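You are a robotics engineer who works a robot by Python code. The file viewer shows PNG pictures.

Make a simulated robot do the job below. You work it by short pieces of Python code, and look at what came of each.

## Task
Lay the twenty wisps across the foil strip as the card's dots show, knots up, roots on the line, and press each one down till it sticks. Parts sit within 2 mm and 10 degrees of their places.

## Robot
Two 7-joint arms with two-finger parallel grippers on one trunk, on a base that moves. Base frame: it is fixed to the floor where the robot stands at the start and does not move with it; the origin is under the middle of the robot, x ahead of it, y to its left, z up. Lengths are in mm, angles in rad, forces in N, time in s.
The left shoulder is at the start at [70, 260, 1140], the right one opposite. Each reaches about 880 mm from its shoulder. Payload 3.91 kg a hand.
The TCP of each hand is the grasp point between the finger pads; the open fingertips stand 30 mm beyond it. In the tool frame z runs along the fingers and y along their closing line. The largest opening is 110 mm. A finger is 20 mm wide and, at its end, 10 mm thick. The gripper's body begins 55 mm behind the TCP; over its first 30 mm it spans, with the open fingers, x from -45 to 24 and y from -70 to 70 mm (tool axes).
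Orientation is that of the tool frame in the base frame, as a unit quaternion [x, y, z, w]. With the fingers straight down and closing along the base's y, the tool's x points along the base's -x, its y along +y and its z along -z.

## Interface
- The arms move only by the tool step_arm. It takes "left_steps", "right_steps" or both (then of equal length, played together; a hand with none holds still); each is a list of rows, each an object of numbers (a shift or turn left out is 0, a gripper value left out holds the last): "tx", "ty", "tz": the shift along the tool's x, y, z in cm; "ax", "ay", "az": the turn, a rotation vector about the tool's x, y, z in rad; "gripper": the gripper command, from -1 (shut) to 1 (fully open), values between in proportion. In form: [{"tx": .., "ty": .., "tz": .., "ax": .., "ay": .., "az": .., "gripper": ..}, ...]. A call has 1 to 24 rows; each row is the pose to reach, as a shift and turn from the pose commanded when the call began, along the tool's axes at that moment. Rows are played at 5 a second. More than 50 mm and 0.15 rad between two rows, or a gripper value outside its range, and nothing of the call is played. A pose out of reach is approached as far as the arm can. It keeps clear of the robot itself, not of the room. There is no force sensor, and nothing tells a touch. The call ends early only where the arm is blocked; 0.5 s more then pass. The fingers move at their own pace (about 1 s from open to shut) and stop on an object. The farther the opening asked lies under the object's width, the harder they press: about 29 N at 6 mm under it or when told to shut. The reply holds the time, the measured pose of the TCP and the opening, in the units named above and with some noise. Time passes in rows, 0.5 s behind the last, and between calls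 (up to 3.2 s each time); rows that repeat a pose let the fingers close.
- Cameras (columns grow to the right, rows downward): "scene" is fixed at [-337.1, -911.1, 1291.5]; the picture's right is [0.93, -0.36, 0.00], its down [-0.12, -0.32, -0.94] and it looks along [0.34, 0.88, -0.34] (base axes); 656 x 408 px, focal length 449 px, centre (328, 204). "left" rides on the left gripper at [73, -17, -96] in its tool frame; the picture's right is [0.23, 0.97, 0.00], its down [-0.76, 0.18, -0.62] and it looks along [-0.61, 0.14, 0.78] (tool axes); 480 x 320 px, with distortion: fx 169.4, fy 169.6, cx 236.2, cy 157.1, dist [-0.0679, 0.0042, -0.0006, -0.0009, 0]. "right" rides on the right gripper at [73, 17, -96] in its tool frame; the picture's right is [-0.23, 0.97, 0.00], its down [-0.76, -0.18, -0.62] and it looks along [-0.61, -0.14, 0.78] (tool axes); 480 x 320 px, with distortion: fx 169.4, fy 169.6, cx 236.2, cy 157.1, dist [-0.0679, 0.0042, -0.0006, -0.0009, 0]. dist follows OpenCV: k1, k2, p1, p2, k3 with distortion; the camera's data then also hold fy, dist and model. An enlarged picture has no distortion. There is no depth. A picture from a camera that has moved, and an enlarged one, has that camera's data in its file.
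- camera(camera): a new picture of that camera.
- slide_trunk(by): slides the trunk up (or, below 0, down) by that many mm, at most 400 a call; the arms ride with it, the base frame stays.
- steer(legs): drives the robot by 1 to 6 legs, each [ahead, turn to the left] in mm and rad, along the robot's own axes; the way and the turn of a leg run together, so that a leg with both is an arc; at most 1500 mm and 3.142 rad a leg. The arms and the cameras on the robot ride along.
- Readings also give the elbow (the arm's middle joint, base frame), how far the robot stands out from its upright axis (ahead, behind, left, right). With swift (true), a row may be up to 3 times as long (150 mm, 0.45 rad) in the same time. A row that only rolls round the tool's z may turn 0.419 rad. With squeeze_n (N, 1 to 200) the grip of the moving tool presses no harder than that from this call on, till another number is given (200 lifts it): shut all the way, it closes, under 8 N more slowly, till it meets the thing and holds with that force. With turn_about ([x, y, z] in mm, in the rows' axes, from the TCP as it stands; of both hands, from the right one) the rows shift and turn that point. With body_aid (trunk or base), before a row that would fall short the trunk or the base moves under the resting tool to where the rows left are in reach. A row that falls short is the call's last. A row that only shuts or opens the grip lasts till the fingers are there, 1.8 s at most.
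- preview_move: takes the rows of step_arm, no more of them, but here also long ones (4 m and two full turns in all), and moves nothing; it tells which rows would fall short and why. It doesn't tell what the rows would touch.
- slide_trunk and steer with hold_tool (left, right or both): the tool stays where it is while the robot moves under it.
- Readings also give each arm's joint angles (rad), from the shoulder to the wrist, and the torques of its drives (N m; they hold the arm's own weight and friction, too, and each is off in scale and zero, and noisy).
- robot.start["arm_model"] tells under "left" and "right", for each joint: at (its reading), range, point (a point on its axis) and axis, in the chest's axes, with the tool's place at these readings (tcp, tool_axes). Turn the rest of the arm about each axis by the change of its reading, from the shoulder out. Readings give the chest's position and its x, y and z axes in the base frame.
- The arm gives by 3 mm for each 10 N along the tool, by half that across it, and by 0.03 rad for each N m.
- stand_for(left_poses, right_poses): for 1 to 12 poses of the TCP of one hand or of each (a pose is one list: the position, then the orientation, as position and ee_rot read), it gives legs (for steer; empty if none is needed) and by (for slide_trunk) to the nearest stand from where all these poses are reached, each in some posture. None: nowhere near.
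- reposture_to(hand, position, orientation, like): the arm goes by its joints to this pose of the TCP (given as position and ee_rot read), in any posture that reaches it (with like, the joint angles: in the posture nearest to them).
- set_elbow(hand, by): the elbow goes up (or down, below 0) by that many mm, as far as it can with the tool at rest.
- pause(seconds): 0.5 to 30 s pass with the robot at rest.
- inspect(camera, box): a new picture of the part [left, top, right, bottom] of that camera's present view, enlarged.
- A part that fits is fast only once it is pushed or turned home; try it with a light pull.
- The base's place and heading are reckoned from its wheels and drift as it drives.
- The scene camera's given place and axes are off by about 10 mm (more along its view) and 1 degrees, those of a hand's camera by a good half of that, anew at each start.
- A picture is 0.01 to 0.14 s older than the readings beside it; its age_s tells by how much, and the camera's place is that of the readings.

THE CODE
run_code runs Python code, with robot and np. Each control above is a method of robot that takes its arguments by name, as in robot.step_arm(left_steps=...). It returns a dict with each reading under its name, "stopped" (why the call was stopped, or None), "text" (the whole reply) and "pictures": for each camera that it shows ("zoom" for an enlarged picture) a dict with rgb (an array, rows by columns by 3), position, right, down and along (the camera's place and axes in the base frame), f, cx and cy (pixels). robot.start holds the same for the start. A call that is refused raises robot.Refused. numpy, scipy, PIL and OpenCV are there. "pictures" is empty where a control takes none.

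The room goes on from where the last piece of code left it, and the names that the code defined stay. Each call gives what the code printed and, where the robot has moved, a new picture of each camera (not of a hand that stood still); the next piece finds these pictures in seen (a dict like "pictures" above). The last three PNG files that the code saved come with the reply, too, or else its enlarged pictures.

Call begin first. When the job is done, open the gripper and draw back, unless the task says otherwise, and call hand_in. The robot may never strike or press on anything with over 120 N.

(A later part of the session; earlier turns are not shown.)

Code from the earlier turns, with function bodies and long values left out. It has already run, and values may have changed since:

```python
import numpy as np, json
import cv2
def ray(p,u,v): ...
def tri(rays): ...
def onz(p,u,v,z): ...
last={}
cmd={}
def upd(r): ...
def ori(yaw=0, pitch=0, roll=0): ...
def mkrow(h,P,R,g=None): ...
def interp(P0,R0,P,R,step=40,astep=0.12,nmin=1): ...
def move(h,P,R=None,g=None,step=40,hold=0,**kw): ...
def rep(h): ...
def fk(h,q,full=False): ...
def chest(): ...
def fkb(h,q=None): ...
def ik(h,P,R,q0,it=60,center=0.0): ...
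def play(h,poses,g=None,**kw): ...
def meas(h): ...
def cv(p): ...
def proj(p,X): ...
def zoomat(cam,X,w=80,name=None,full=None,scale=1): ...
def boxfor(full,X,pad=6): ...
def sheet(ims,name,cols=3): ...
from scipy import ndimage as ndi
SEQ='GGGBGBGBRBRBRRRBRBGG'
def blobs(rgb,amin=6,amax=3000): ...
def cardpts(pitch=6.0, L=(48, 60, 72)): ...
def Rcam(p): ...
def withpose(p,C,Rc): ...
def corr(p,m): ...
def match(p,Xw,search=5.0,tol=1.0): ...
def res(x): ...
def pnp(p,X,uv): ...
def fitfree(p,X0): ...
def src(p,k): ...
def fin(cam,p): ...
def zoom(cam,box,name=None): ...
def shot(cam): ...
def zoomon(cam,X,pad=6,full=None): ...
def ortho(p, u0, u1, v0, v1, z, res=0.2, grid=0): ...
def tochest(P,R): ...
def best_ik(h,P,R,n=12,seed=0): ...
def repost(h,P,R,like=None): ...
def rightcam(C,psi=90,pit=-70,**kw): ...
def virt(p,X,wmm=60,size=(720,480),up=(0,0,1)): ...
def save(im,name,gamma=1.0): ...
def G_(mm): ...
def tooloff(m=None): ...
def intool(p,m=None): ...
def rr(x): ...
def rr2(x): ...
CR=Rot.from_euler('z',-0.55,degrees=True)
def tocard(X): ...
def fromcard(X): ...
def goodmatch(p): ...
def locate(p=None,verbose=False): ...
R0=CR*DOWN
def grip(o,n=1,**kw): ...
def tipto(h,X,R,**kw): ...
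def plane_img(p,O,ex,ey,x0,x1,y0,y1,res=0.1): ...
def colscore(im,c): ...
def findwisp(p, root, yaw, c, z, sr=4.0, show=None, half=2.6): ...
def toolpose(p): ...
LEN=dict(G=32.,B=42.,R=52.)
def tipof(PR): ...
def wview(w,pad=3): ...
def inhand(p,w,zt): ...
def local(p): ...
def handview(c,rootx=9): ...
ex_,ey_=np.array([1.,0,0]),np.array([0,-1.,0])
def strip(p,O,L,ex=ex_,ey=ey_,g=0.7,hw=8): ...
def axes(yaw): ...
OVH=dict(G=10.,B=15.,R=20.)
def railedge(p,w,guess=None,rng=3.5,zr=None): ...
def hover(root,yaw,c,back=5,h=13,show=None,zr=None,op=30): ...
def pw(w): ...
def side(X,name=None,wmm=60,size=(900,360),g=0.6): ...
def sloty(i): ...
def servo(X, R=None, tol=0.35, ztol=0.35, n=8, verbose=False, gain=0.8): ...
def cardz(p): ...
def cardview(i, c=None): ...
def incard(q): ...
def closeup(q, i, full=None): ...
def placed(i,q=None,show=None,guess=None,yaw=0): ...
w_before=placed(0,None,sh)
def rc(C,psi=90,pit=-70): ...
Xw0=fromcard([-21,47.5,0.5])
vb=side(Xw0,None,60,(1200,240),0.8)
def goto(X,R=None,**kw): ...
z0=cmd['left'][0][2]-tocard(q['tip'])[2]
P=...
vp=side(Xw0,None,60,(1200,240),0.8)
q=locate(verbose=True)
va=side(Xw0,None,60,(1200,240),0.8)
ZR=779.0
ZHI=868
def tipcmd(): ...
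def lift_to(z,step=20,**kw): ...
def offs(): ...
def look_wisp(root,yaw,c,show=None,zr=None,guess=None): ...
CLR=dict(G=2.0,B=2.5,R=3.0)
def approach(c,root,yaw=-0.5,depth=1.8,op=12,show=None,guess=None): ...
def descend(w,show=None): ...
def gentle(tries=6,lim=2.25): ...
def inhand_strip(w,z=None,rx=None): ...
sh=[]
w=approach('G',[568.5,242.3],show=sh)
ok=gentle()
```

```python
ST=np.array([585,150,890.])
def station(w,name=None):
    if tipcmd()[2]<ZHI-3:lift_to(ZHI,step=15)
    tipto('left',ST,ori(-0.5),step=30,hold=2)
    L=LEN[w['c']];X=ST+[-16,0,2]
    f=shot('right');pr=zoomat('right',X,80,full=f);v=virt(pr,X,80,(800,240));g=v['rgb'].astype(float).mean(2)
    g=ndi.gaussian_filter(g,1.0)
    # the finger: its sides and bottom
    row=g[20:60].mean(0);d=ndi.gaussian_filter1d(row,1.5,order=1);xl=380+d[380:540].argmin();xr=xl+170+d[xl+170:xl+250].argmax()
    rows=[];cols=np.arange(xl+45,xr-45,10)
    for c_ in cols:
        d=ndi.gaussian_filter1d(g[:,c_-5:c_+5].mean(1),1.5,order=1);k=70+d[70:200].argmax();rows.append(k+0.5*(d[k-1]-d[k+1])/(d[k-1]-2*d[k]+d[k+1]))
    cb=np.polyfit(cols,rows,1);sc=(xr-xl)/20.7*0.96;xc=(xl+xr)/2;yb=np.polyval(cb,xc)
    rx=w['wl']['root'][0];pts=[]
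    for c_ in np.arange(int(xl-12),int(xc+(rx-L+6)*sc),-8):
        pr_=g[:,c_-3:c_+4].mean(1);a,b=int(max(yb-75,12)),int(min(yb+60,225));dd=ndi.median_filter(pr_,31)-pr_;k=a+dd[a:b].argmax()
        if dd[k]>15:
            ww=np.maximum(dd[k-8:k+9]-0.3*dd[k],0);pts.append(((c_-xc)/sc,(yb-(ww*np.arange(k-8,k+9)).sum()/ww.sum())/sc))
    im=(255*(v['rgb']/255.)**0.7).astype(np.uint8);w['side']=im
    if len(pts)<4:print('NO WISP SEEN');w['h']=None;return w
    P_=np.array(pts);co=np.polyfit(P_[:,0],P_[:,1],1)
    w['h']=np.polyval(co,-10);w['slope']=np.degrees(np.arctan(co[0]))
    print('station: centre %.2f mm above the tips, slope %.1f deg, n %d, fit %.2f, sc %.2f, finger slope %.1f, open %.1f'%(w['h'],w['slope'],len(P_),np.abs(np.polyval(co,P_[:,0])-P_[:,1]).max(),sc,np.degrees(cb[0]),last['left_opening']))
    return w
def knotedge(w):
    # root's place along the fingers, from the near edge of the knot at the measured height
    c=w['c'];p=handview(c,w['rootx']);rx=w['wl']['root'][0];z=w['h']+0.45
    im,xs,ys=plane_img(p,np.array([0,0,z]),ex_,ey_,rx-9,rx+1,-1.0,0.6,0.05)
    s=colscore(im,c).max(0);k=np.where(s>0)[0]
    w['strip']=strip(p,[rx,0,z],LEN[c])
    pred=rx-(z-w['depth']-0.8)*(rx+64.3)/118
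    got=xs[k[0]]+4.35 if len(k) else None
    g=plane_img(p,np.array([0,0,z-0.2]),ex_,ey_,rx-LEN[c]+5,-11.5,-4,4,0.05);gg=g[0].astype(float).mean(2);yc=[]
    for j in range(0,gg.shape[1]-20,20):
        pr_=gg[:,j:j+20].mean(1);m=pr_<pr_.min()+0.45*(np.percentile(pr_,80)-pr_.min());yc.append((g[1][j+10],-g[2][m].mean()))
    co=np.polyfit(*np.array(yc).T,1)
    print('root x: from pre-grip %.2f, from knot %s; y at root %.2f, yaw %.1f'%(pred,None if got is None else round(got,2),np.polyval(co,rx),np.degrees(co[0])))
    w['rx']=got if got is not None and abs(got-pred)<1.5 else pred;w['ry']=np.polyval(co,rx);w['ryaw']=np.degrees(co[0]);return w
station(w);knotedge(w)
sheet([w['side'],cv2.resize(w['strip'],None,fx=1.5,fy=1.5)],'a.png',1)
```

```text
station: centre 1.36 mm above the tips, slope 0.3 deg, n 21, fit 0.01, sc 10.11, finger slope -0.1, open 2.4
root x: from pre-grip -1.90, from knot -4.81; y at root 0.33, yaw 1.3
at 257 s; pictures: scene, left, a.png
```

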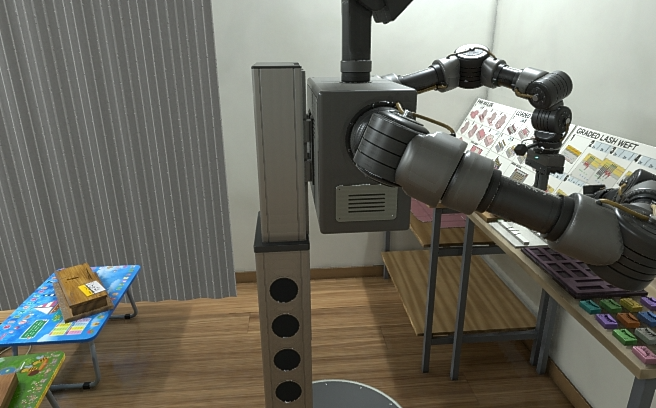

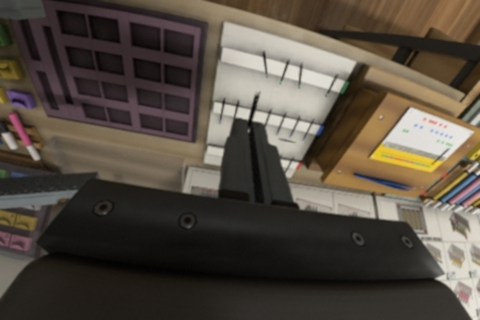

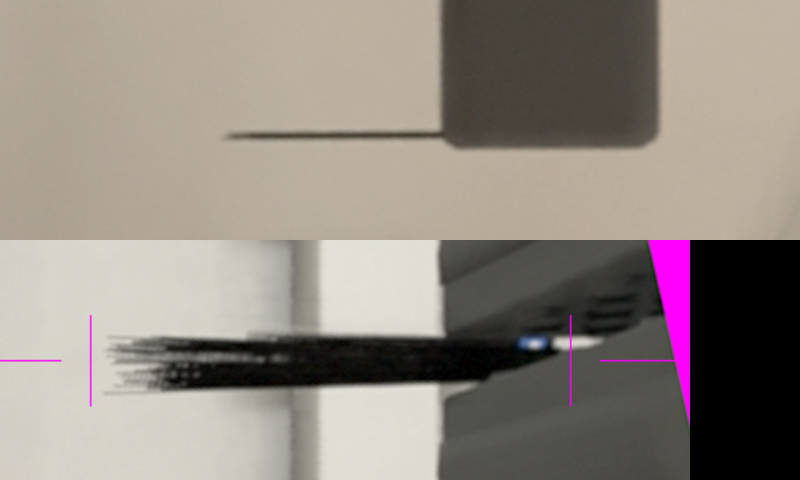

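```python
def inhand_measure(w,p):
    c=w['c'];rx=w['wl']['root'][0];z=w['h']+0.45;L=LEN[c]
    pred=rx-(z-w['depth']-0.8)*(rx+64.3)/118
    im,xs,ys=plane_img(p,np.array([0,0,z]),ex_,ey_,pred-6.5,pred-2,-0.7,0.5,0.05)
    s=colscore(im,c).max(0);k=np.where(s>0)[0]
    got=xs[k[0]]+4.35 if len(k) else None
    g=plane_img(p,np.array([0,0,z-0.2]),ex_,ey_,pred-L+5,-11.5,-3,3,0.05);gg=g[0].astype(float).mean(2);yc=[]
    for j in range(0,gg.shape[1]-20,20):
        pr_=gg[:,j:j+20].mean(1);lb,_=ndi.label(pr_<pr_.min()+0.45*(np.percentile(pr_,85)-pr_.min()));m=lb==lb[len(lb)//2]
        if lb[len(lb)//2]>0 and m.sum()*0.05<4:yc.append((g[1][j+10],-g[2][m].mean()))
    co=np.polyfit(*np.array(yc).T,1) if len(yc)>3 else [0,-0.2]
    w['rx']=got if got is not None and abs(got-pred)<1.3 else pred;w['ry']=np.polyval(co,w['rx']);w['ryaw']=np.degrees(co[0])
    print('in hand: root x from pre-grip %.2f, from knot %s; y at root %.2f, yaw %.1f'%(pred,None if got is None else round(got,2),w['ry'],w['ryaw']))
    return strip(p,[w['rx'],0,z],L)
OFF=np.array([-0.3,0.9,1.6])
def carry(w,i,show):
    X=np.array([-5-w['wl']['root'][0],sloty(i),0.])
    tipto('left',fromcard(X+[0,0,34]),R0,step=30)
    tipto('left',fromcard(X+[0,0,7])-OFF,R0,step=10,hold=1)
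    show.append(inhand_measure(w,handview(w['c'],w['rootx'])))
def release(w,i,show,zrel=1.7,bias=(0,0)):
    X=np.array([-5-w['rx']+bias[0],sloty(i)+0.25+bias[1],0.])
    q=servo(X+[0,0,4.5],R0,0.6,0.7)
    move('left',cmd['left'][0]+CR.apply(q['e']*0.7+[0,0,zrel-4.5]),hold=1)
    q=servo(X+[0,0,zrel],R0,0.33,0.4,n=12);print('before release: err',q['e'],'ang',q['ang'],'n',q['n'],'open',last['left_opening'])
    grip(10,squeeze_n=200);q=locate();print('after release: err',X+[0,0,zrel]-tocard(q['tip']),'open',last['left_opening'])
    move('left',cmd['left'][0]+[0,0,6],hold=1,step=3)
    r=placed(i,None,show);pw(r);return r
sh=[];carry(w,1,sh);r=release(w,1,sh)
sheet([cv2.resize(i,None,fx=2,fy=2) for i in sh],'a.png',1)
```

```text
in hand: root x from pre-grip -1.90, from knot -1.85; y at root -0.44, yaw -0.6
before release: err [ 0.18 -0.26  0.37] ang [-0.16  0.18  0.11] n 35 open 2.4
after release: err [-0.04 -0.09  0.35] open 10.2
{'root': array([-4.58, 42.85,  0.7 ]), 'yaw': np.float64(0.02), 'n': np.int64(21), 'knot': np.int64(810), 'c': 'G', 'err': array([0.42, 0.35]), 'tiperr': np.float64(0.35)}
at 266 s; pictures: scene, left, a.png
```

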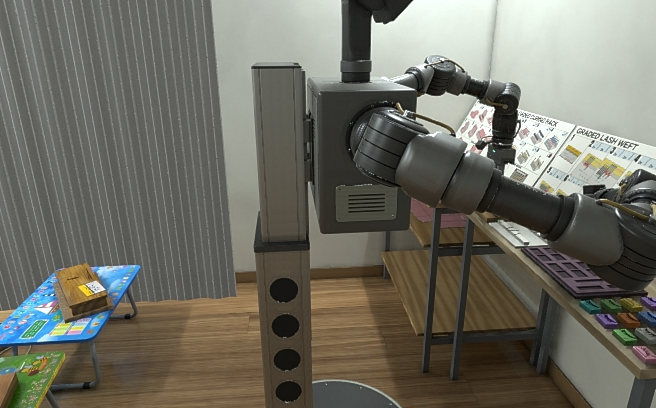

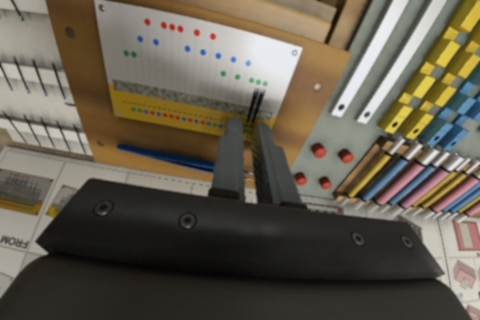

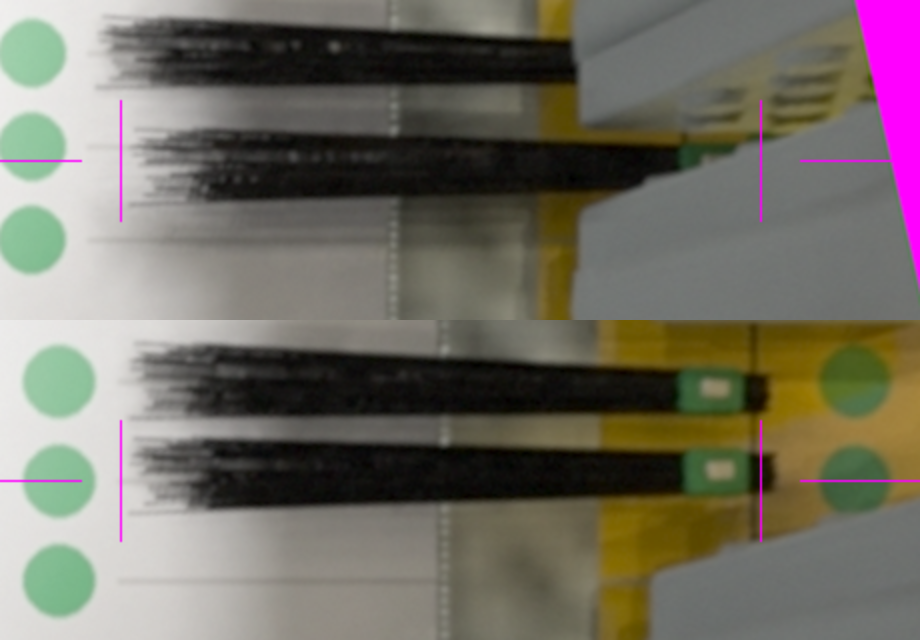

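```python
def press(i,over=3.8,t=1.5,yoff=-5.0,xc=-19,yw=None,verbose=True):
    yw=sloty(i) if yw is None else yw
    if last['left_opening']>0.6:grip(0,squeeze_n=200)
    X=np.array([xc,yw+yoff,3.2]);goto(X+[0,0,1.5]);q=servo(X,R0,0.6,0.6)
    P=cmd['left'][0].copy();z0=P[2]-tocard(q['tip'])[2];P0=P.copy()
    zs=[];Rr=cmd['left'][1]
    for z in np.arange(2.0,1.25-over,-0.8):P[2]=z0+z;zs.append((P.copy(),Rr))
    P[2]=z0+1.25-over;zs+=[(P.copy(),Rr)]*3
    tq0=last['left_joint torques'][0];play('left',zs);upd(robot.pause(seconds=t));q=locate()
    if verbose:print('press: tip',tocard(q['tip']),'ang',q['ang'],'shoulder torque change %.1f'%(last['left_joint torques'][0]-tq0),'travel past contact %.1f'%(tocard(q['tip'])[2]-(P[2]-z0)))
    up=[]
    for z in np.arange(1.25-over+1.2,3,1.2):P[2]=z0+z;up.append((P.copy(),Rr))
    P[2]=z0+9;up+=[(P.copy(),Rr)]*2;play('left',up)
    return q
rightcam([580,0,880]);rightcam([590,165,875]);rightcam([590,165,862],hold=2)
Xw=fromcard([-21,sloty(1),0.5])
sv=[side(Xw,None,50,(1200,200),0.8)]
press(1,over=0.9,t=0.5)
sv.append(side(Xw,None,50,(1200,200),0.8))
goto([-3,sloty(1),8]);grip(12);sh=[];pw(placed(1,None,sh))
press(1)
sv.append(side(Xw,None,50,(1200,200),0.8))
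goto([-3,sloty(1),8]);grip(12);pw(placed(1,None,sh))
sheet(sv,'a.png',1);sheet([cv2.resize(i,None,fx=2,fy=2) for i in sh],'b.png',1)
```

```text
press: tip [-18.5   38.14   1.34] ang [-0.12  0.15  0.09] shoulder torque change -1.3 travel past contact 1.0
{'root': array([-4.61, 42.83,  0.7 ]), 'yaw': np.float64(-0.14), 'n': np.int64(21), 'knot': np.int64(797), 'c': 'G', 'err': array([0.39, 0.33]), 'tiperr': np.float64(0.4)}
press: tip [-18.54  37.49   1.09] ang [-0.17  0.07  0.12] shoulder torque change -4.4 travel past contact 3.6
{'root': array([-4.67, 42.86,  0.7 ]), 'yaw': np.float64(-0.18), 'n': np.int64(21), 'knot': np.int64(804), 'c': 'G', 'err': array([0.33, 0.36]), 'tiperr': np.float64(0.46)}
at 290 s; pictures: scene, right, a.png, b.png
```

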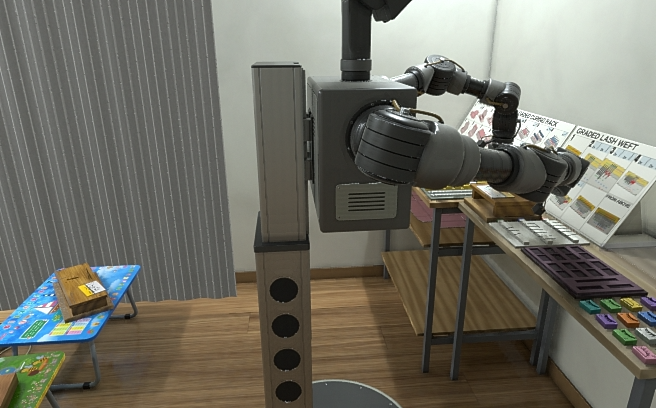

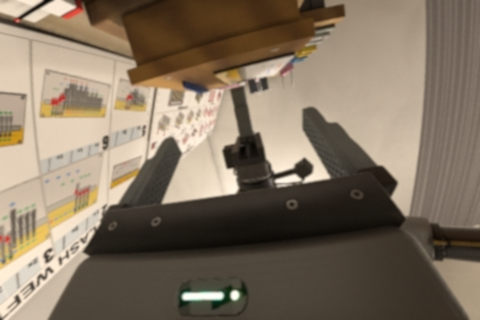

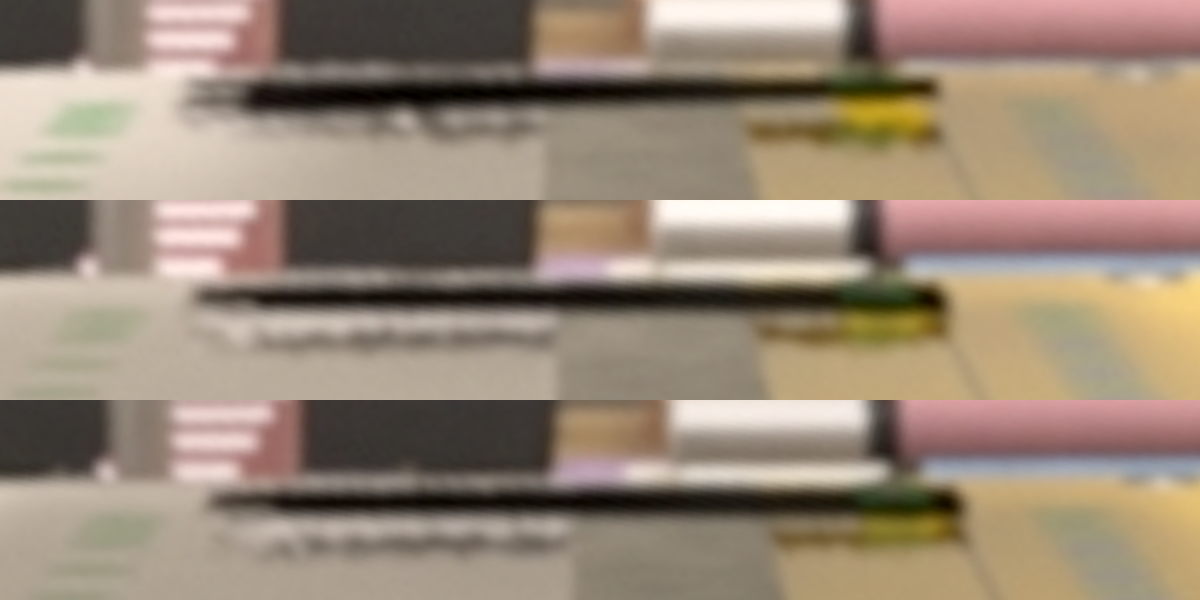

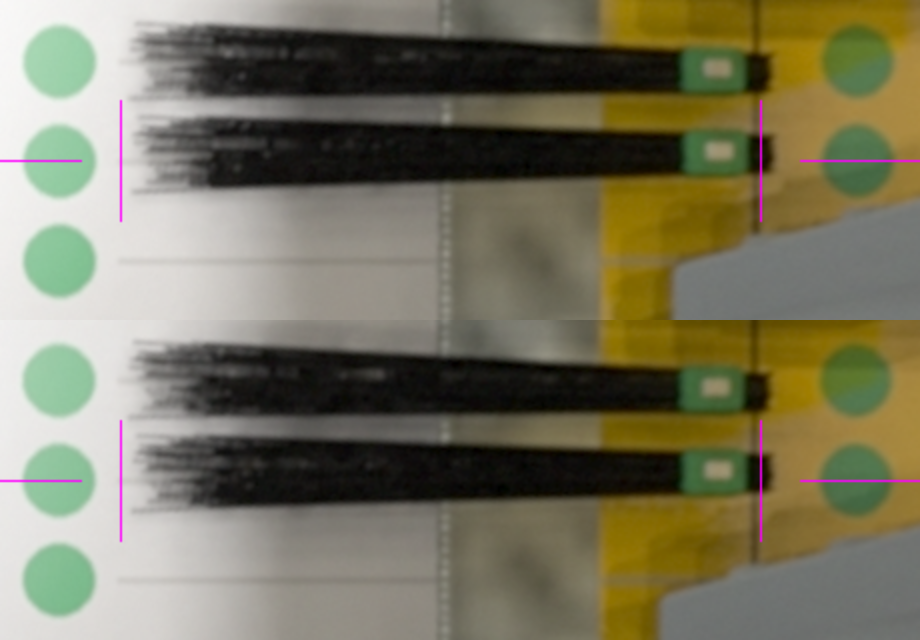

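```python
lift_to(ZHI)
rightcam([580,100,890]);rightcam([570,-110,890],hold=1)
tipto('left',[640,300,ZHI],ori(0),g=G_(100),hold=3)
p=zoom('left',[110,0,370,173]);save(ortho(p,540,760,220,380,831,0.25,10),'a.png',0.7)
tipto('left',[715,220,ZHI],ori(0),hold=1)
p=zoom('left',[110,0,370,173]);save(ortho(p,660,800,100,320,ZR,0.25,10),'b.png',0.8)
sh=[]
for v in(263,240,217,194,171):pw(findwisp(p,[729,v],0,'R',ZR+0.8,sr=6))
pw(findwisp(p,[727,153],12,'R',ZR+0.8,sr=8))
```

```text
STOPPED None
time_s: 297.4
left_position: [743.1, 40.6, 897.1]
left_ee_rot: [0.125, 0.992, 0.0, -0.004]
left_opening: 100.1
left_joint angles: [1.714, -0.054, -2.581, 0.461, -1.134, 0.962, 2.229]
left_joint torques: [29.33, 0.21, 1.7, -5.04, -0.02, 0.02, -0.13]
left_elbow: [486.1, 107.6, 1162.1]
left hand out of reach, approached as far as the arm can: row 3 (row 3: joint 3 at its end (1 is at the shoulder); short by 8.0 mm and 0.0 rad)
right_position: [569.9, -142.2, 925.1]
right_ee_rot: [-0.503, 0.647, 0.351, 0.454]
right_opening: 110.1
right_joint angles: [1.176, 0.469, -1.213, 1.47, -0.717, 0.387, 0.976]
right_joint torques: [22.77, 0.31, 7.76, 4.16, 1.83, 0.33, -0.24]
right_elbow: [287.1, -491.5, 1011.5]
left joints allow a turn about the tool's z of: [5.236, -0.873]
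trunk travel left (down, up): [-646.0, 294.0]
robot x, y, heading: [-2.9, 3.8, -0.251]
stands out: [766.0, 284.0, 323.0, 485.0]
chest position: [-1.1, -0.6, 1136.4]
chest axes: [[0.9695, -0.2452, 0.0002], [0.2452, 0.9695, -0.0005], [-0.0001, 0.0005, 1.0]]
cmd [715.  219.8 898. ]
Traceback (most recent call last):
  File "code57", line 5, in <module>
    tipto('left',[715,220,ZHI],ori(0),hold=1)
    ~~~~~^^^^^^^^^^^^^^^^^^^^^^^^^^^^^^^^^^^^
  File "code32", line 2, in tipto
    def tipto(h,X,R,**kw): return move(h,np.array(X,float)-R.apply([0,0.2,30]),R,**kw)
                                  ~~~~^^^^^^^^^^^^^^^^^^^^^^^^^^^^^^^^^^^^^^^^^^^^^^^^
  File "code4", line 41, in move
    return play(h,ps,g,**kw)
  File "code9", line 14, in play
    print('STOPPED',r['stopped']);print(r['text']);print('cmd',cmd[h][0]);cmd[h]=meas(h);raise RuntimeError('stopped')
                                                                                         ^^^^^^^^^^^^^^^^^^^^^^^^^^^^^
RuntimeError: stopped
at 297 s; pictures: scene, right, left, a.png
```

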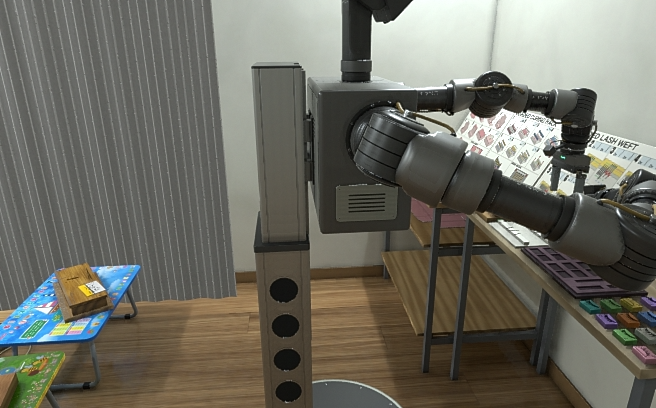

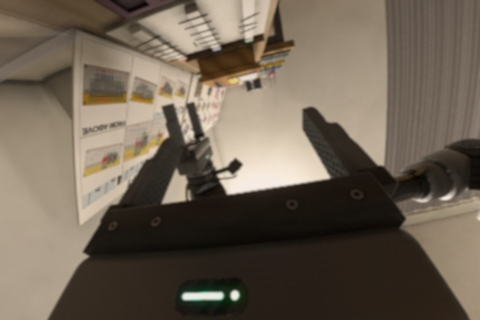

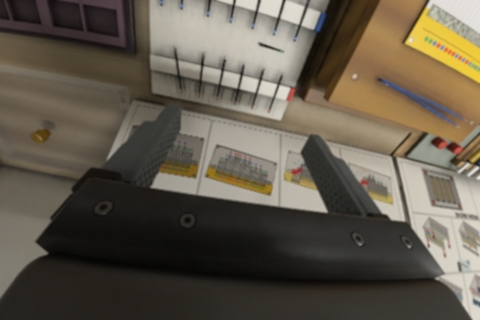

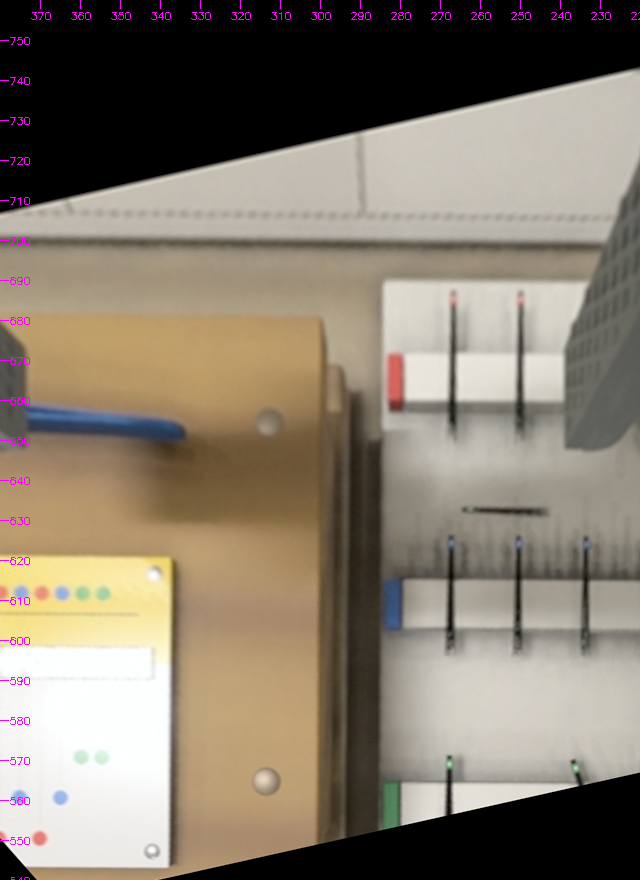

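```python
tipto('left',[640,250,ZHI],ori(0),hold=1);rep('left');print(last['left_joint angles'])
q0=last['left_joint angles']
for fw in(0,50,70,90):
    out=[]
    for X,yw in(([724,150,776],12),([724,150,868],0),([724,263,868],0),([645,126,776],0),([570,170,776],0),([570,265,776],0),([585,150,890],0),([606,350,835],0),([606,447,868],0)):
        Pc,Rc=tochest(np.array(X)+[-fw,0,30],ori(yw));q,e,m=ik('left',Pc,Rc,q0,center=0.2);out.append('%.2f(j%d)%s'%(m.min(),m.argmin()+1,'' if e<2e-3 else'!'))
    print(fw,out)
```

```text
left meas [637.78 250.16 896.6 ] err [-2.22  0.36 -1.4 ] rot err(deg) [ 0.16 -0.33  0.14] open 100.1 t 298.8
[1.808, 0.337, -2.042, 1.173, -1.288, 0.349, 2.402]
0 ['-0.38(j3)', '-0.28(j3)', '-0.20(j3)', '0.33(j5)', '0.26(j7)', '0.36(j5)', '0.22(j7)', '0.32(j5)', '0.26(j5)']
50 ['0.30(j5)', '0.29(j5)', '0.28(j5)', '0.29(j7)', '0.11(j7)', '0.27(j7)', '0.07(j7)', '0.32(j5)', '0.26(j5)']
70 ['0.29(j5)', '0.30(j5)', '0.30(j5)', '0.23(j7)', '0.06(j7)', '0.22(j7)', '0.00(j7)', '0.32(j5)', '0.25(j5)']
90 ['0.27(j5)', '0.31(j5)', '0.32(j5)', '0.17(j7)', '-0.01(j7)', '0.17(j7)', '-0.06(j7)', '0.32(j5)', '0.25(j5)']
at 299 s; pictures: scene, left
```

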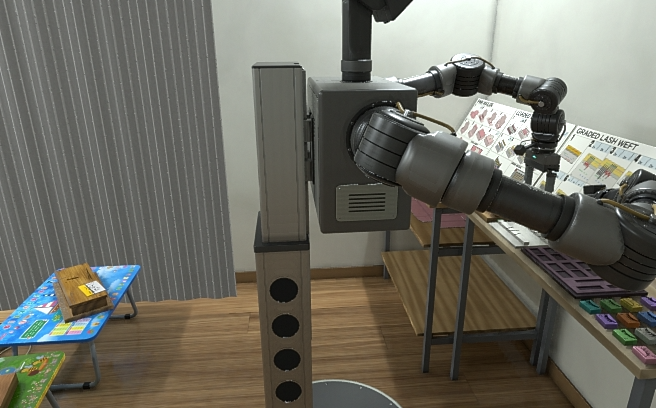

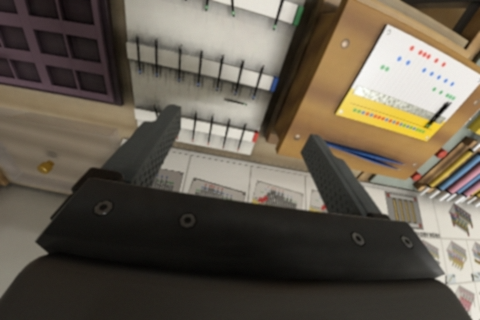

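```python
r=upd(robot.steer(legs=[[50,0]]));print(r['stopped'],last['robot x, y, heading'])
upd(robot.pause(seconds=1))
for h in('left','right'):cmd[h]=meas(h)
p=zoom('left',[110,0,370,173]);save(ortho(p,660,800,100,320,ZR,0.25,10),'b.png',0.8)
for v in(263,240,217,194,171):pw(findwisp(p,[727,v],0,'R',ZR+0.8,sr=7))
pw(findwisp(p,[727,153],12,'R',ZR+0.8,sr=8))
rightcam([605,-110,890],hold=1);ST=np.array([620,150,890.])
ds=[]
for X in([600,400,868],[590,380,850],[600,420,850],[605,400,845]):
    tipto('left',X,R0,g=G_(12),hold=2);q=locate(verbose=True);ds.append(q['tip']-tipof(toolpose(shot('left'))))
print(np.mean(ds,0))
pts=[(724,150,868),(724,150,776),(724,150,868),(724,263,776),(645,126,868),(645,126,776),(570,170,868),(570,170,776),(570,265,776),(620,150,890),(606,350,835),(606,447,868)]
print(robot.preview_move(left_steps=[mkrow('left',np.array(p)+[0,0,30],ori(0)) for p in pts])['text'])
```

```text
None [47.0, -9.2, -0.246]
None
None
None
None
None
None
tip(card) [-9.87  1.03 35.28] ang [-0.21 -0.12  0.13] n 32 rms 0.06 | -cmd [1.4  0.92 1.48] -meas [-0.    0.28  0.68] -pic [-0.71 -0.2  -0.15]
tip(card) [-20.83 -18.5   16.32] ang [-0.19 -0.05  0.15] n 23 rms 0.09 | -cmd [0.26 1.5  0.52] -meas [-0.48  0.76  0.42] -pic [0.02 1.75 0.15]
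tip(card) [-9.64 19.97 15.88] ang [-0.28  0.04  0.15] n 31 rms 0.06 | -cmd [ 1.81 -0.15  0.08] -meas [ 0.75 -0.16  1.08] -pic [0.81 1.33 0.35]
tip(card) [-4.29  0.41 10.72] ang [-0.18 -0.06  0.17] n 27 rms 0.08 | -cmd [ 1.98  0.24 -0.08] -meas [-0.54  0.51  0.72] -pic [0.18 0.98 0.17]
[0.07 0.96 0.13]
every row is in reach
at 307 s; pictures: scene, right, left, b.png
```

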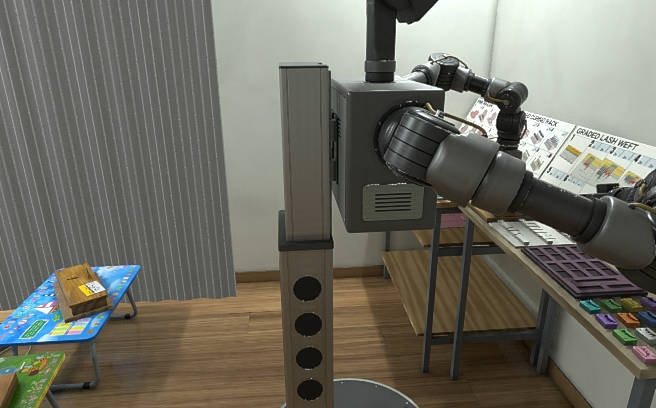

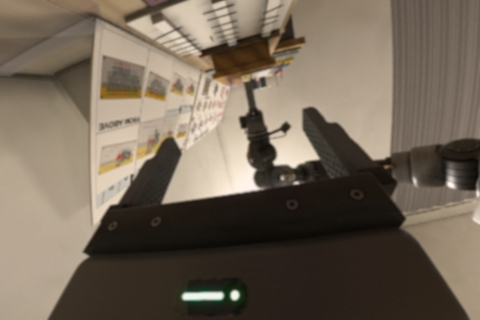

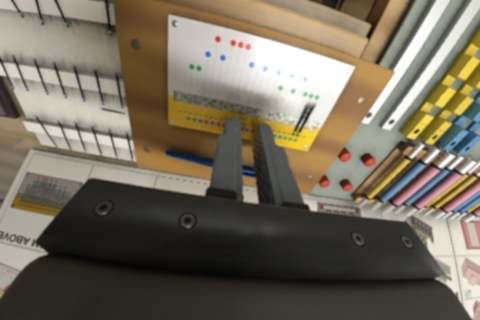

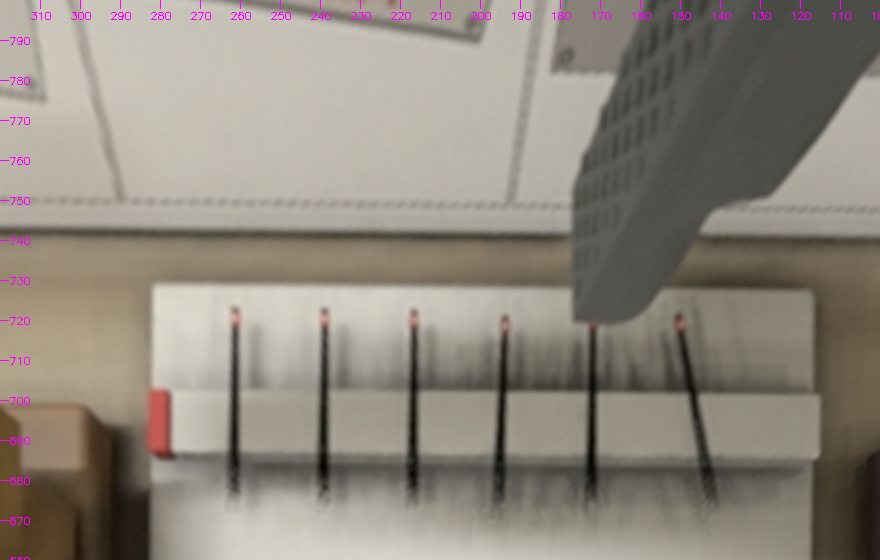

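```python
OFF=np.array([1.3,0.6,0.4])
LOG={}
def pick(c,root,yaw=-0.5,depth=1.9,guess=None):
    global sh,w
    sh=[];w=approach(c,root,yaw,depth,show=sh,guess=guess);descend(w,sh)
    assert w['wl'] is not None and abs(w['wl']['root'][1])<2.5,'check before closing'
    assert gentle(),'no gentle grip'
    lift_to(ZR+4,step=2.5,hold=1);w['plift']=handview(c,w['rootx']);sh.append(strip(w['plift'],[w['wl']['root'][0],0,depth+0.8],LEN[c]))
    station(w)
    assert w['h'] is not None and 0.2<w['h']<3.6 and abs(w['slope'])<5,'odd grip'
    inhand_measure(w,w['plift'])
def markok(i,p,r):
    ex,ey=axes(r['yaw']);im,xs,ys=plane_img(p,r['root'],ex,ey,-3.2,-1.7,-0.6,0.6)
    return float(np.percentile(im.min(2),90))/float(np.percentile(im.max(2),90)+1)
def sidecam(i):
    v=min(165,fromcard([0,sloty(i),0])[1]-280)
    rightcam([595,0,885]);rightcam([590,v,862],hold=2)
def sideaway():rightcam([595,40,890]);rightcam([605,-110,890])
def finish(i,r):
    global sv
    L=LEN[SEQ[i]];sidecam(i);Xw=fromcard([-5-L/2,sloty(i),0.5])
    sv=[side(Xw,None,70,(1050,110),0.8)]
    press(i,yw=sloty(i)+0.6*r['err'][1]+0.4*r['tiperr'])
    goto([-3,sloty(i),9]);grip(12);sv.append(side(Xw,None,70,(1050,110),0.8))
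    r2=placed(i,None,sh);pw(r2);LOG[i]=dict(r=r2,sv=sv,strip=sh[-1])
    lift_to(ZHI);sideaway()
def report(name='a.png'):
    top=[cv2.resize(s_,None,fx=1.0,fy=1.0) for s_ in sh]
    wmax=max(1050,2*top[0].shape[1]);rows=[]
    def pad(a):return np.pad(a,((0,2),(0,wmax-a.shape[1]),(0,0)))
    for k in range(0,len(top),2):rows.append(pad(np.hstack(top[k:k+2])))
    if 'side' in w:rows.append(pad(w['side'][70:190]))
    for v in sv:rows.append(pad(v['rgb']))
    save(np.vstack(rows),name)
def cycle(i,root,yaw=-0.5,name='a.png',guess=None,depth=1.9):
    global sv,r
    sv=[];print('== place',i,SEQ[i])
    try:
        pick(SEQ[i],root,yaw,depth=depth,guess=guess)
        carry(w,i,sh);r=release(w,i,sh,bias=(-0.2,-0.1))
        assert r is not None and abs(r['err'][0])<1.1 and abs(r['err'][1])<1.0 and abs(r['tiperr'])<1.1,'landed off'
        m=markok(i,closeup(locate(),i),r);print('white mark',round(m,2));assert m>0.6,'no white mark'
        finish(i,r)
    finally:report(name)
cycle(2,[568.5,263.5])
```

```text
== place 2 G
wisp G [568.46 263.66 779.8 ] yaw -0.4 ovh 9.2 rootx -2.8 dz [ 0.59  0.3  -0.74 -2.25 -0.31  0.17] open 12.4
down: pic z 778.2 meas z 776.1 local (array([-3.58, -1.46,  2.7 ]), np.float64(-0.1))
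  close 2.7 2.7
  close 2.7 2.7
  close 2.6 2.6
  close 2.8 2.8
  close 2.6 2.6
  close 2.5 2.5
Traceback (most recent call last):
  File "code60", line 45, in <module>
    cycle(2,[568.5,263.5])
    ~~~~~^^^^^^^^^^^^^^^^^
  File "code60", line 39, in cycle
    pick(SEQ[i],root,yaw,depth=depth,guess=guess)
    ~~~~^^^^^^^^^^^^^^^^^^^^^^^^^^^^^^^^^^^^^^^^^
  File "code60", line 7, in pick
    assert gentle(),'no gentle grip'
           ~~~~~~^^
AssertionError: no gentle grip
at 328 s; pictures: scene, left, a.png
```

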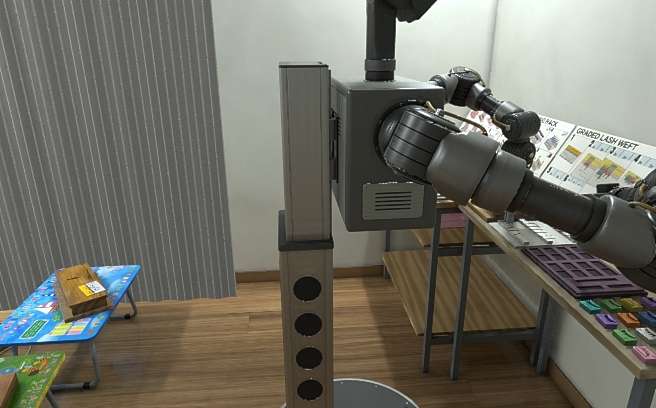

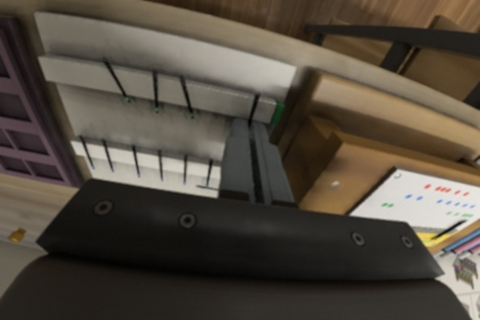

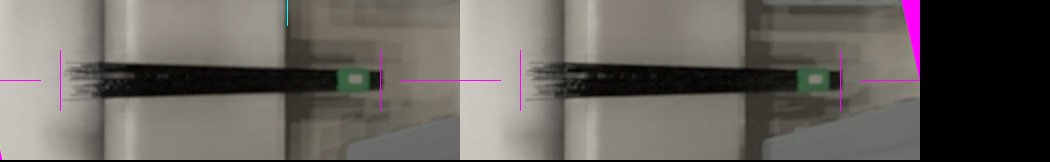

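```python
sh.append(inhand_strip(w));print(offs(),tipcmd())
lift_to(ZR+4,step=2.5,hold=1);w['plift']=handview('G',w['rootx']);sh.append(strip(w['plift'],[w['wl']['root'][0],0,w['depth']+0.8],32));print(last['left_opening'])
sheet([cv2.resize(i,None,fx=1.5,fy=1.5) for i in sh],'a.png',2)
```

```text
(array([ 0.29, -0.81, -0.21]), array([ 0.33,  0.79, -1.57])) [571.03 264.96 777.47]
2.5
at 329 s; pictures: scene, left, a.png
```

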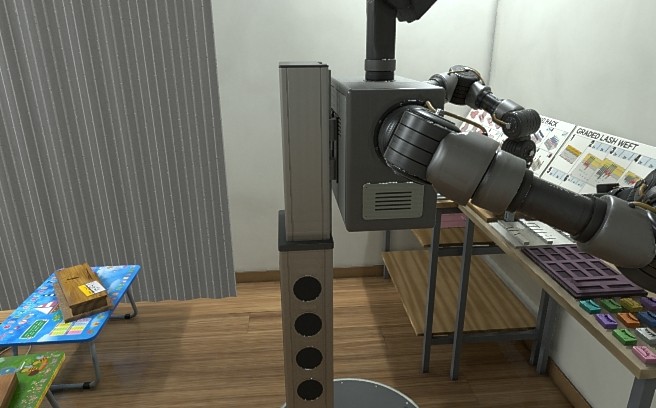

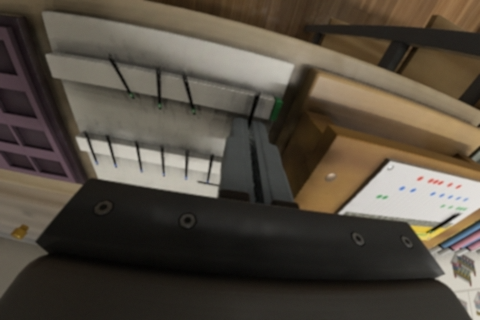

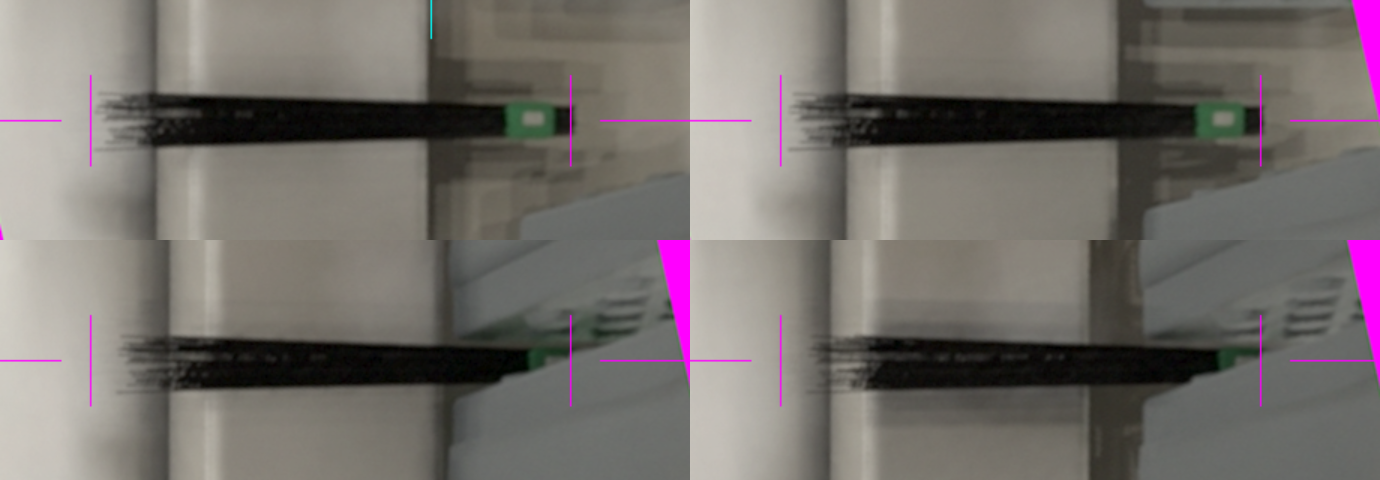

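```python
def gentle(tries=6,lim=2.62):
    for k in range(tries):
        grip(2.15,squeeze_n=2);a=last['left_opening'];upd(robot.pause(seconds=0.8));b=last['left_opening']
        if b>4:upd(robot.pause(seconds=1.5));a=b=last['left_opening']
        print('  close',a,b)
        if min(a,b)<=lim and b<3.0:return True
        if k<tries-1:grip(8,squeeze_n=200)
    return False
def inhand_measure(w,p):
    c=w['c'];rx=w['wl']['root'][0];z=w['h']+0.45;L=LEN[c]
    pred=rx-(z-w['depth']-0.8)*(rx+64.3)/118
    im,xs,ys=plane_img(p,np.array([0,0,z]),ex_,ey_,pred-7,pred-1,-0.6,0.4,0.05)
    s=colscore(im,c).max(0);k=np.where(ndi.binary_opening(s>0,iterations=4))[0]
    got=xs[k[0]]+4.25 if len(k) and k[0]>0 else None
    # the tip: where the dark band ends
    im,xs,ys=plane_img(p,np.array([0,0,z-0.3]),ex_,ey_,pred-L-3,pred-L+12,-2.6,3,0.1);g=im.astype(float).mean(2)
    dk=1-g[np.abs(ys-0.2)<1.3].mean(0)/np.maximum(g[:3].mean(0),g[-3:].mean(0));dk=ndi.gaussian_filter1d(dk,3)
    kk=np.where(dk>0.25)[0];tipx=xs[kk[0]]+L-1.3 if len(kk) else None
    w['rx']=got if got is not None and(tipx is None or abs(got-tipx)<1.5) else(tipx if tipx is not None and abs(tipx-pred)<2.5 else pred)
    print('in hand: root x from pre-grip %.2f, from knot %s, from tip %s -> %.2f'%(pred,None if got is None else round(got,2),None if tipx is None else round(tipx,2),w['rx']))
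    return strip(p,[w['rx'],0,z],L)
def rest(i):
    global r
    carry(w,i,sh);r=release(w,i,sh,bias=(-0.2,-0.1))
    assert r is not None and abs(r['err'][0])<1.1 and abs(r['err'][1])<1.0 and abs(r['tiperr'])<1.1,'landed off'
    m=markok(i,closeup(locate(),i),r);print('white mark',round(m,2));assert m>0.6,'no white mark'
    finish(i,r)
def cycle(i,root,yaw=-0.5,name='a.png',guess=None,depth=1.9):
    global sv
    sv=[];print('== place',i,SEQ[i])
    try:pick(SEQ[i],root,yaw,depth=depth,guess=guess);rest(i)
    finally:report(name)
station(w);inhand_measure(w,w['plift'])
assert w['h'] is not None and 0.2<w['h']<3.6 and abs(w['slope'])<5
sh=sh[2:]
try:rest(2)
finally:report()
```

```text
station: centre 2.19 mm above the tips, slope 0.6 deg, n 23, fit 0.01, sc 10.34, finger slope -0.4, open 2.5
in hand: root x from pre-grip -3.54, from knot -2.59, from tip -1.54 -> -2.59
in hand: root x from pre-grip -3.54, from knot -2.29, from tip -0.74 -> -3.54
before release: err [-0.09  0.28  0.3 ] ang [-0.28 -0.13  0.13] n 34 open 2.5
after release: err [-0.29  0.29  0.37] open 9.0
{'root': array([-3.29, 37.12,  0.7 ]), 'yaw': np.float64(-0.3), 'n': np.int64(21), 'knot': np.int64(794), 'c': 'G', 'err': array([ 1.71, -0.38]), 'tiperr': np.float64(-0.22)}
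Traceback (most recent call last):
  File "code62", line 36, in <module>
    try:rest(2)
        ~~~~^^^
  File "code62", line 25, in rest
    assert r is not None and abs(r['err'][0])<1.1 and abs(r['err'][1])<1.0 and abs(r['tiperr'])<1.1,'landed off'
           ^^^^^^^^^^^^^^^^^^^^^^^^^^^^^^^^^^^^^^^^^^^^^^^^^^^^^^^^^^^^^^^^^^^^^^^^^^^^^^^^^^^^^^^^
AssertionError: landed off
at 340 s; pictures: scene, left, a.png
```

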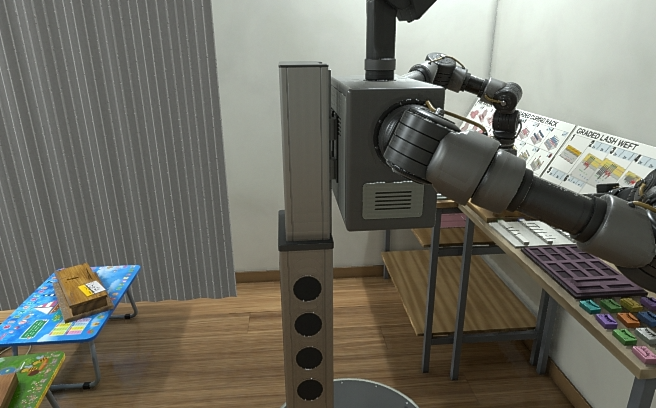

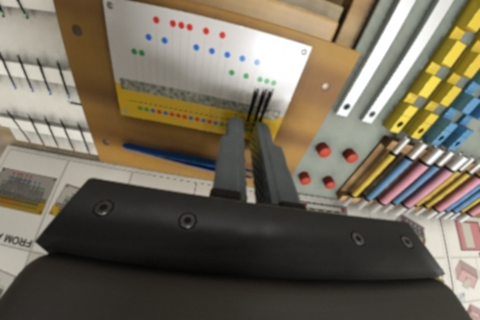

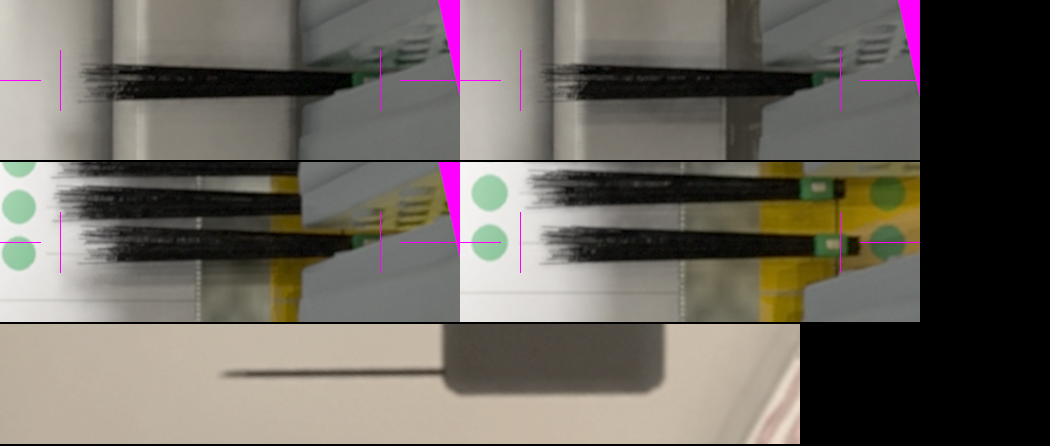

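```python
def nudge_x(i,r,goal=0.45,op=40):
    grip(op,squeeze_n=200);op=last['left_opening']
    X=np.array([r['root'][0]+0.3+10+1.6,r['root'][1]+2+op/2,3.0]);goto(X+[0,0,2]);q=servo(X,R0,0.5,0.5)
    move('left',cmd['left'][0]+[0,0,-3.0+q['e'][2]-0.3],hold=1);s_=[]
    for k in range(14):
        q=locate();r=placed(i,q,s_,guess=r['root'][:2]);print('  edge x %.2f z %.2f'%(tocard(q['tip'])[0]-10,tocard(q['tip'])[2]),None if r is None else(r['err'],round(r['yaw'],1)))
        if r is None or r['err'][0]<goal:break
        move('left',cmd['left'][0]+CR.apply([-0.4,0,-0.3 if tocard(q['tip'])[2]>0.3 else 0]),hold=1)
    move('left',cmd['left'][0]+CR.apply([2.5,0,0.5]));move('left',cmd['left'][0]+[0,0,6],hold=1,step=3)
    r=placed(i,None,s_);pw(r);sheet(s_[-8:],'b.png',2);return r
r=nudge_x(2,r)
```

```text
edge x -1.44 z 0.03 (array([ 1.79, -0.33]), np.float64(-0.3))
  edge x -1.44 z 0.02 (array([ 1.8 , -0.35]), np.float64(-0.3))
  edge x -1.45 z 0.02 (array([ 1.8 , -0.35]), np.float64(-0.3))
  edge x -1.85 z -0.07 (array([ 1.76, -0.36]), np.float64(-0.3))
  edge x -3.47 z 0.01 (array([ 1.05, -0.21]), np.float64(0.2))
  edge x -3.47 z 0.03 (array([ 1.05, -0.21]), np.float64(0.1))
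  edge x -3.62 z 0.03 (array([ 0.9 , -0.29]), np.float64(-0.1))
  edge x -4.27 z 0.03 (array([ 0.22, -0.29]), np.float64(-0.1))
{'root': array([-4.81, 37.21,  0.7 ]), 'yaw': np.float64(-0.01), 'n': np.int64(21), 'knot': np.int64(835), 'c': 'G', 'err': array([ 0.19, -0.29]), 'tiperr': np.float64(-0.29)}
at 348 s; pictures: scene, left, b.png
```

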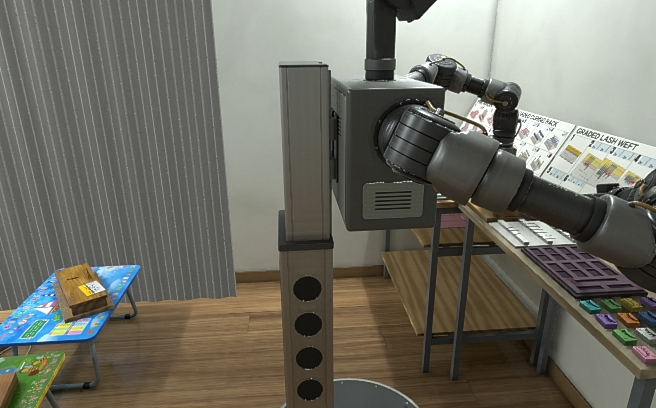

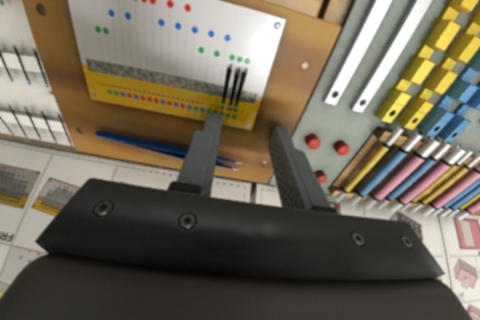

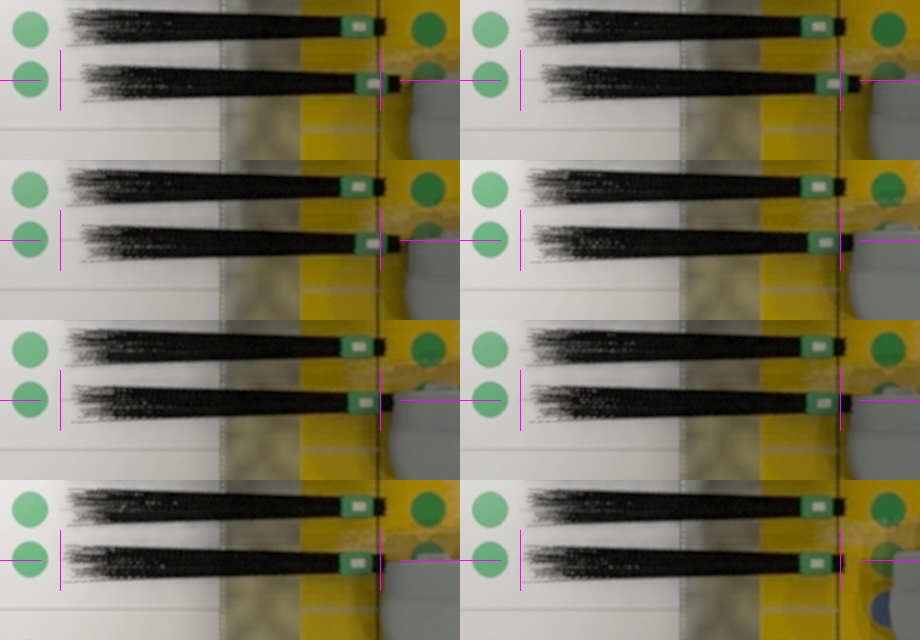

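```python
finish(2,r);report('b.png')
def inhand_measure(w,p):
    c=w['c'];rx=w['wl']['root'][0];z=w['h']+0.45;L=LEN[c]
    pred=rx-(z-w['depth']-0.8)*(rx+64.3)/118
    im,xs,ys=plane_img(p,np.array([0,0,z]),ex_,ey_,pred-7,pred-0.5,-0.8,0.4,0.05)
    s=colscore(im,c).max(0);k=np.where(ndi.binary_opening(s>0,iterations=4))[0]
    got=xs[k[0]]+4.55 if len(k) and k[0]>0 else None
    im,xs,ys=plane_img(p,np.array([0,0,z-0.3]),ex_,ey_,pred-L-3,pred-L+12,-2.6,3,0.1);g=im.astype(float).mean(2)
    dk=1-g[np.abs(ys-0.2)<1.3].mean(0)/np.maximum(g[:3].mean(0),g[-3:].mean(0));dk=ndi.gaussian_filter1d(dk,3)
    kk=np.where(dk>0.25)[0];tipx=xs[kk[0]]+L-2.2 if len(kk) else None
    w['rx']=got if got is not None else(pred+tipx)/2 if tipx is not None and abs(tipx-pred)<2.5 else pred
    print('in hand: root x from pre-grip %.2f, from knot %s, from tip %s -> %.2f'%(pred,None if got is None else round(got,2),None if tipx is None else round(tipx,2),w['rx']))
    return strip(p,[w['rx'],0,z],L)
sv=[]
try:pick('B',[644,263.5])
finally:report()
```

```text
press: tip [-18.83  32.04   0.92] ang [-0.17 -0.15  0.14] shoulder torque change -3.4 travel past contact 3.5
{'root': array([-4.88, 37.17,  0.7 ]), 'yaw': np.float64(-0.04), 'n': np.int64(21), 'knot': np.int64(798), 'c': 'G', 'err': array([ 0.12, -0.33]), 'tiperr': np.float64(-0.31)}
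wisp B [642.15 264.56 779.8 ] yaw -0.4 ovh 14.6 rootx 2.0 dz [1.11 0.2  0.32 0.65 1.7  0.97] open 12.0
down: pic z 776.8 meas z 775.9 local (array([ 0.99, -0.68,  2.7 ]), np.float64(0.0))
  close 1.5 2.6
station: centre 2.33 mm above the tips, slope 0.4 deg, n 30, fit 0.01, sc 10.16, finger slope -0.3, open 2.6
in hand: root x from pre-grip 0.94, from knot -1.26, from tip 1.54 -> -1.26
at 376 s; pictures: scene, left, b.png, a.png
```

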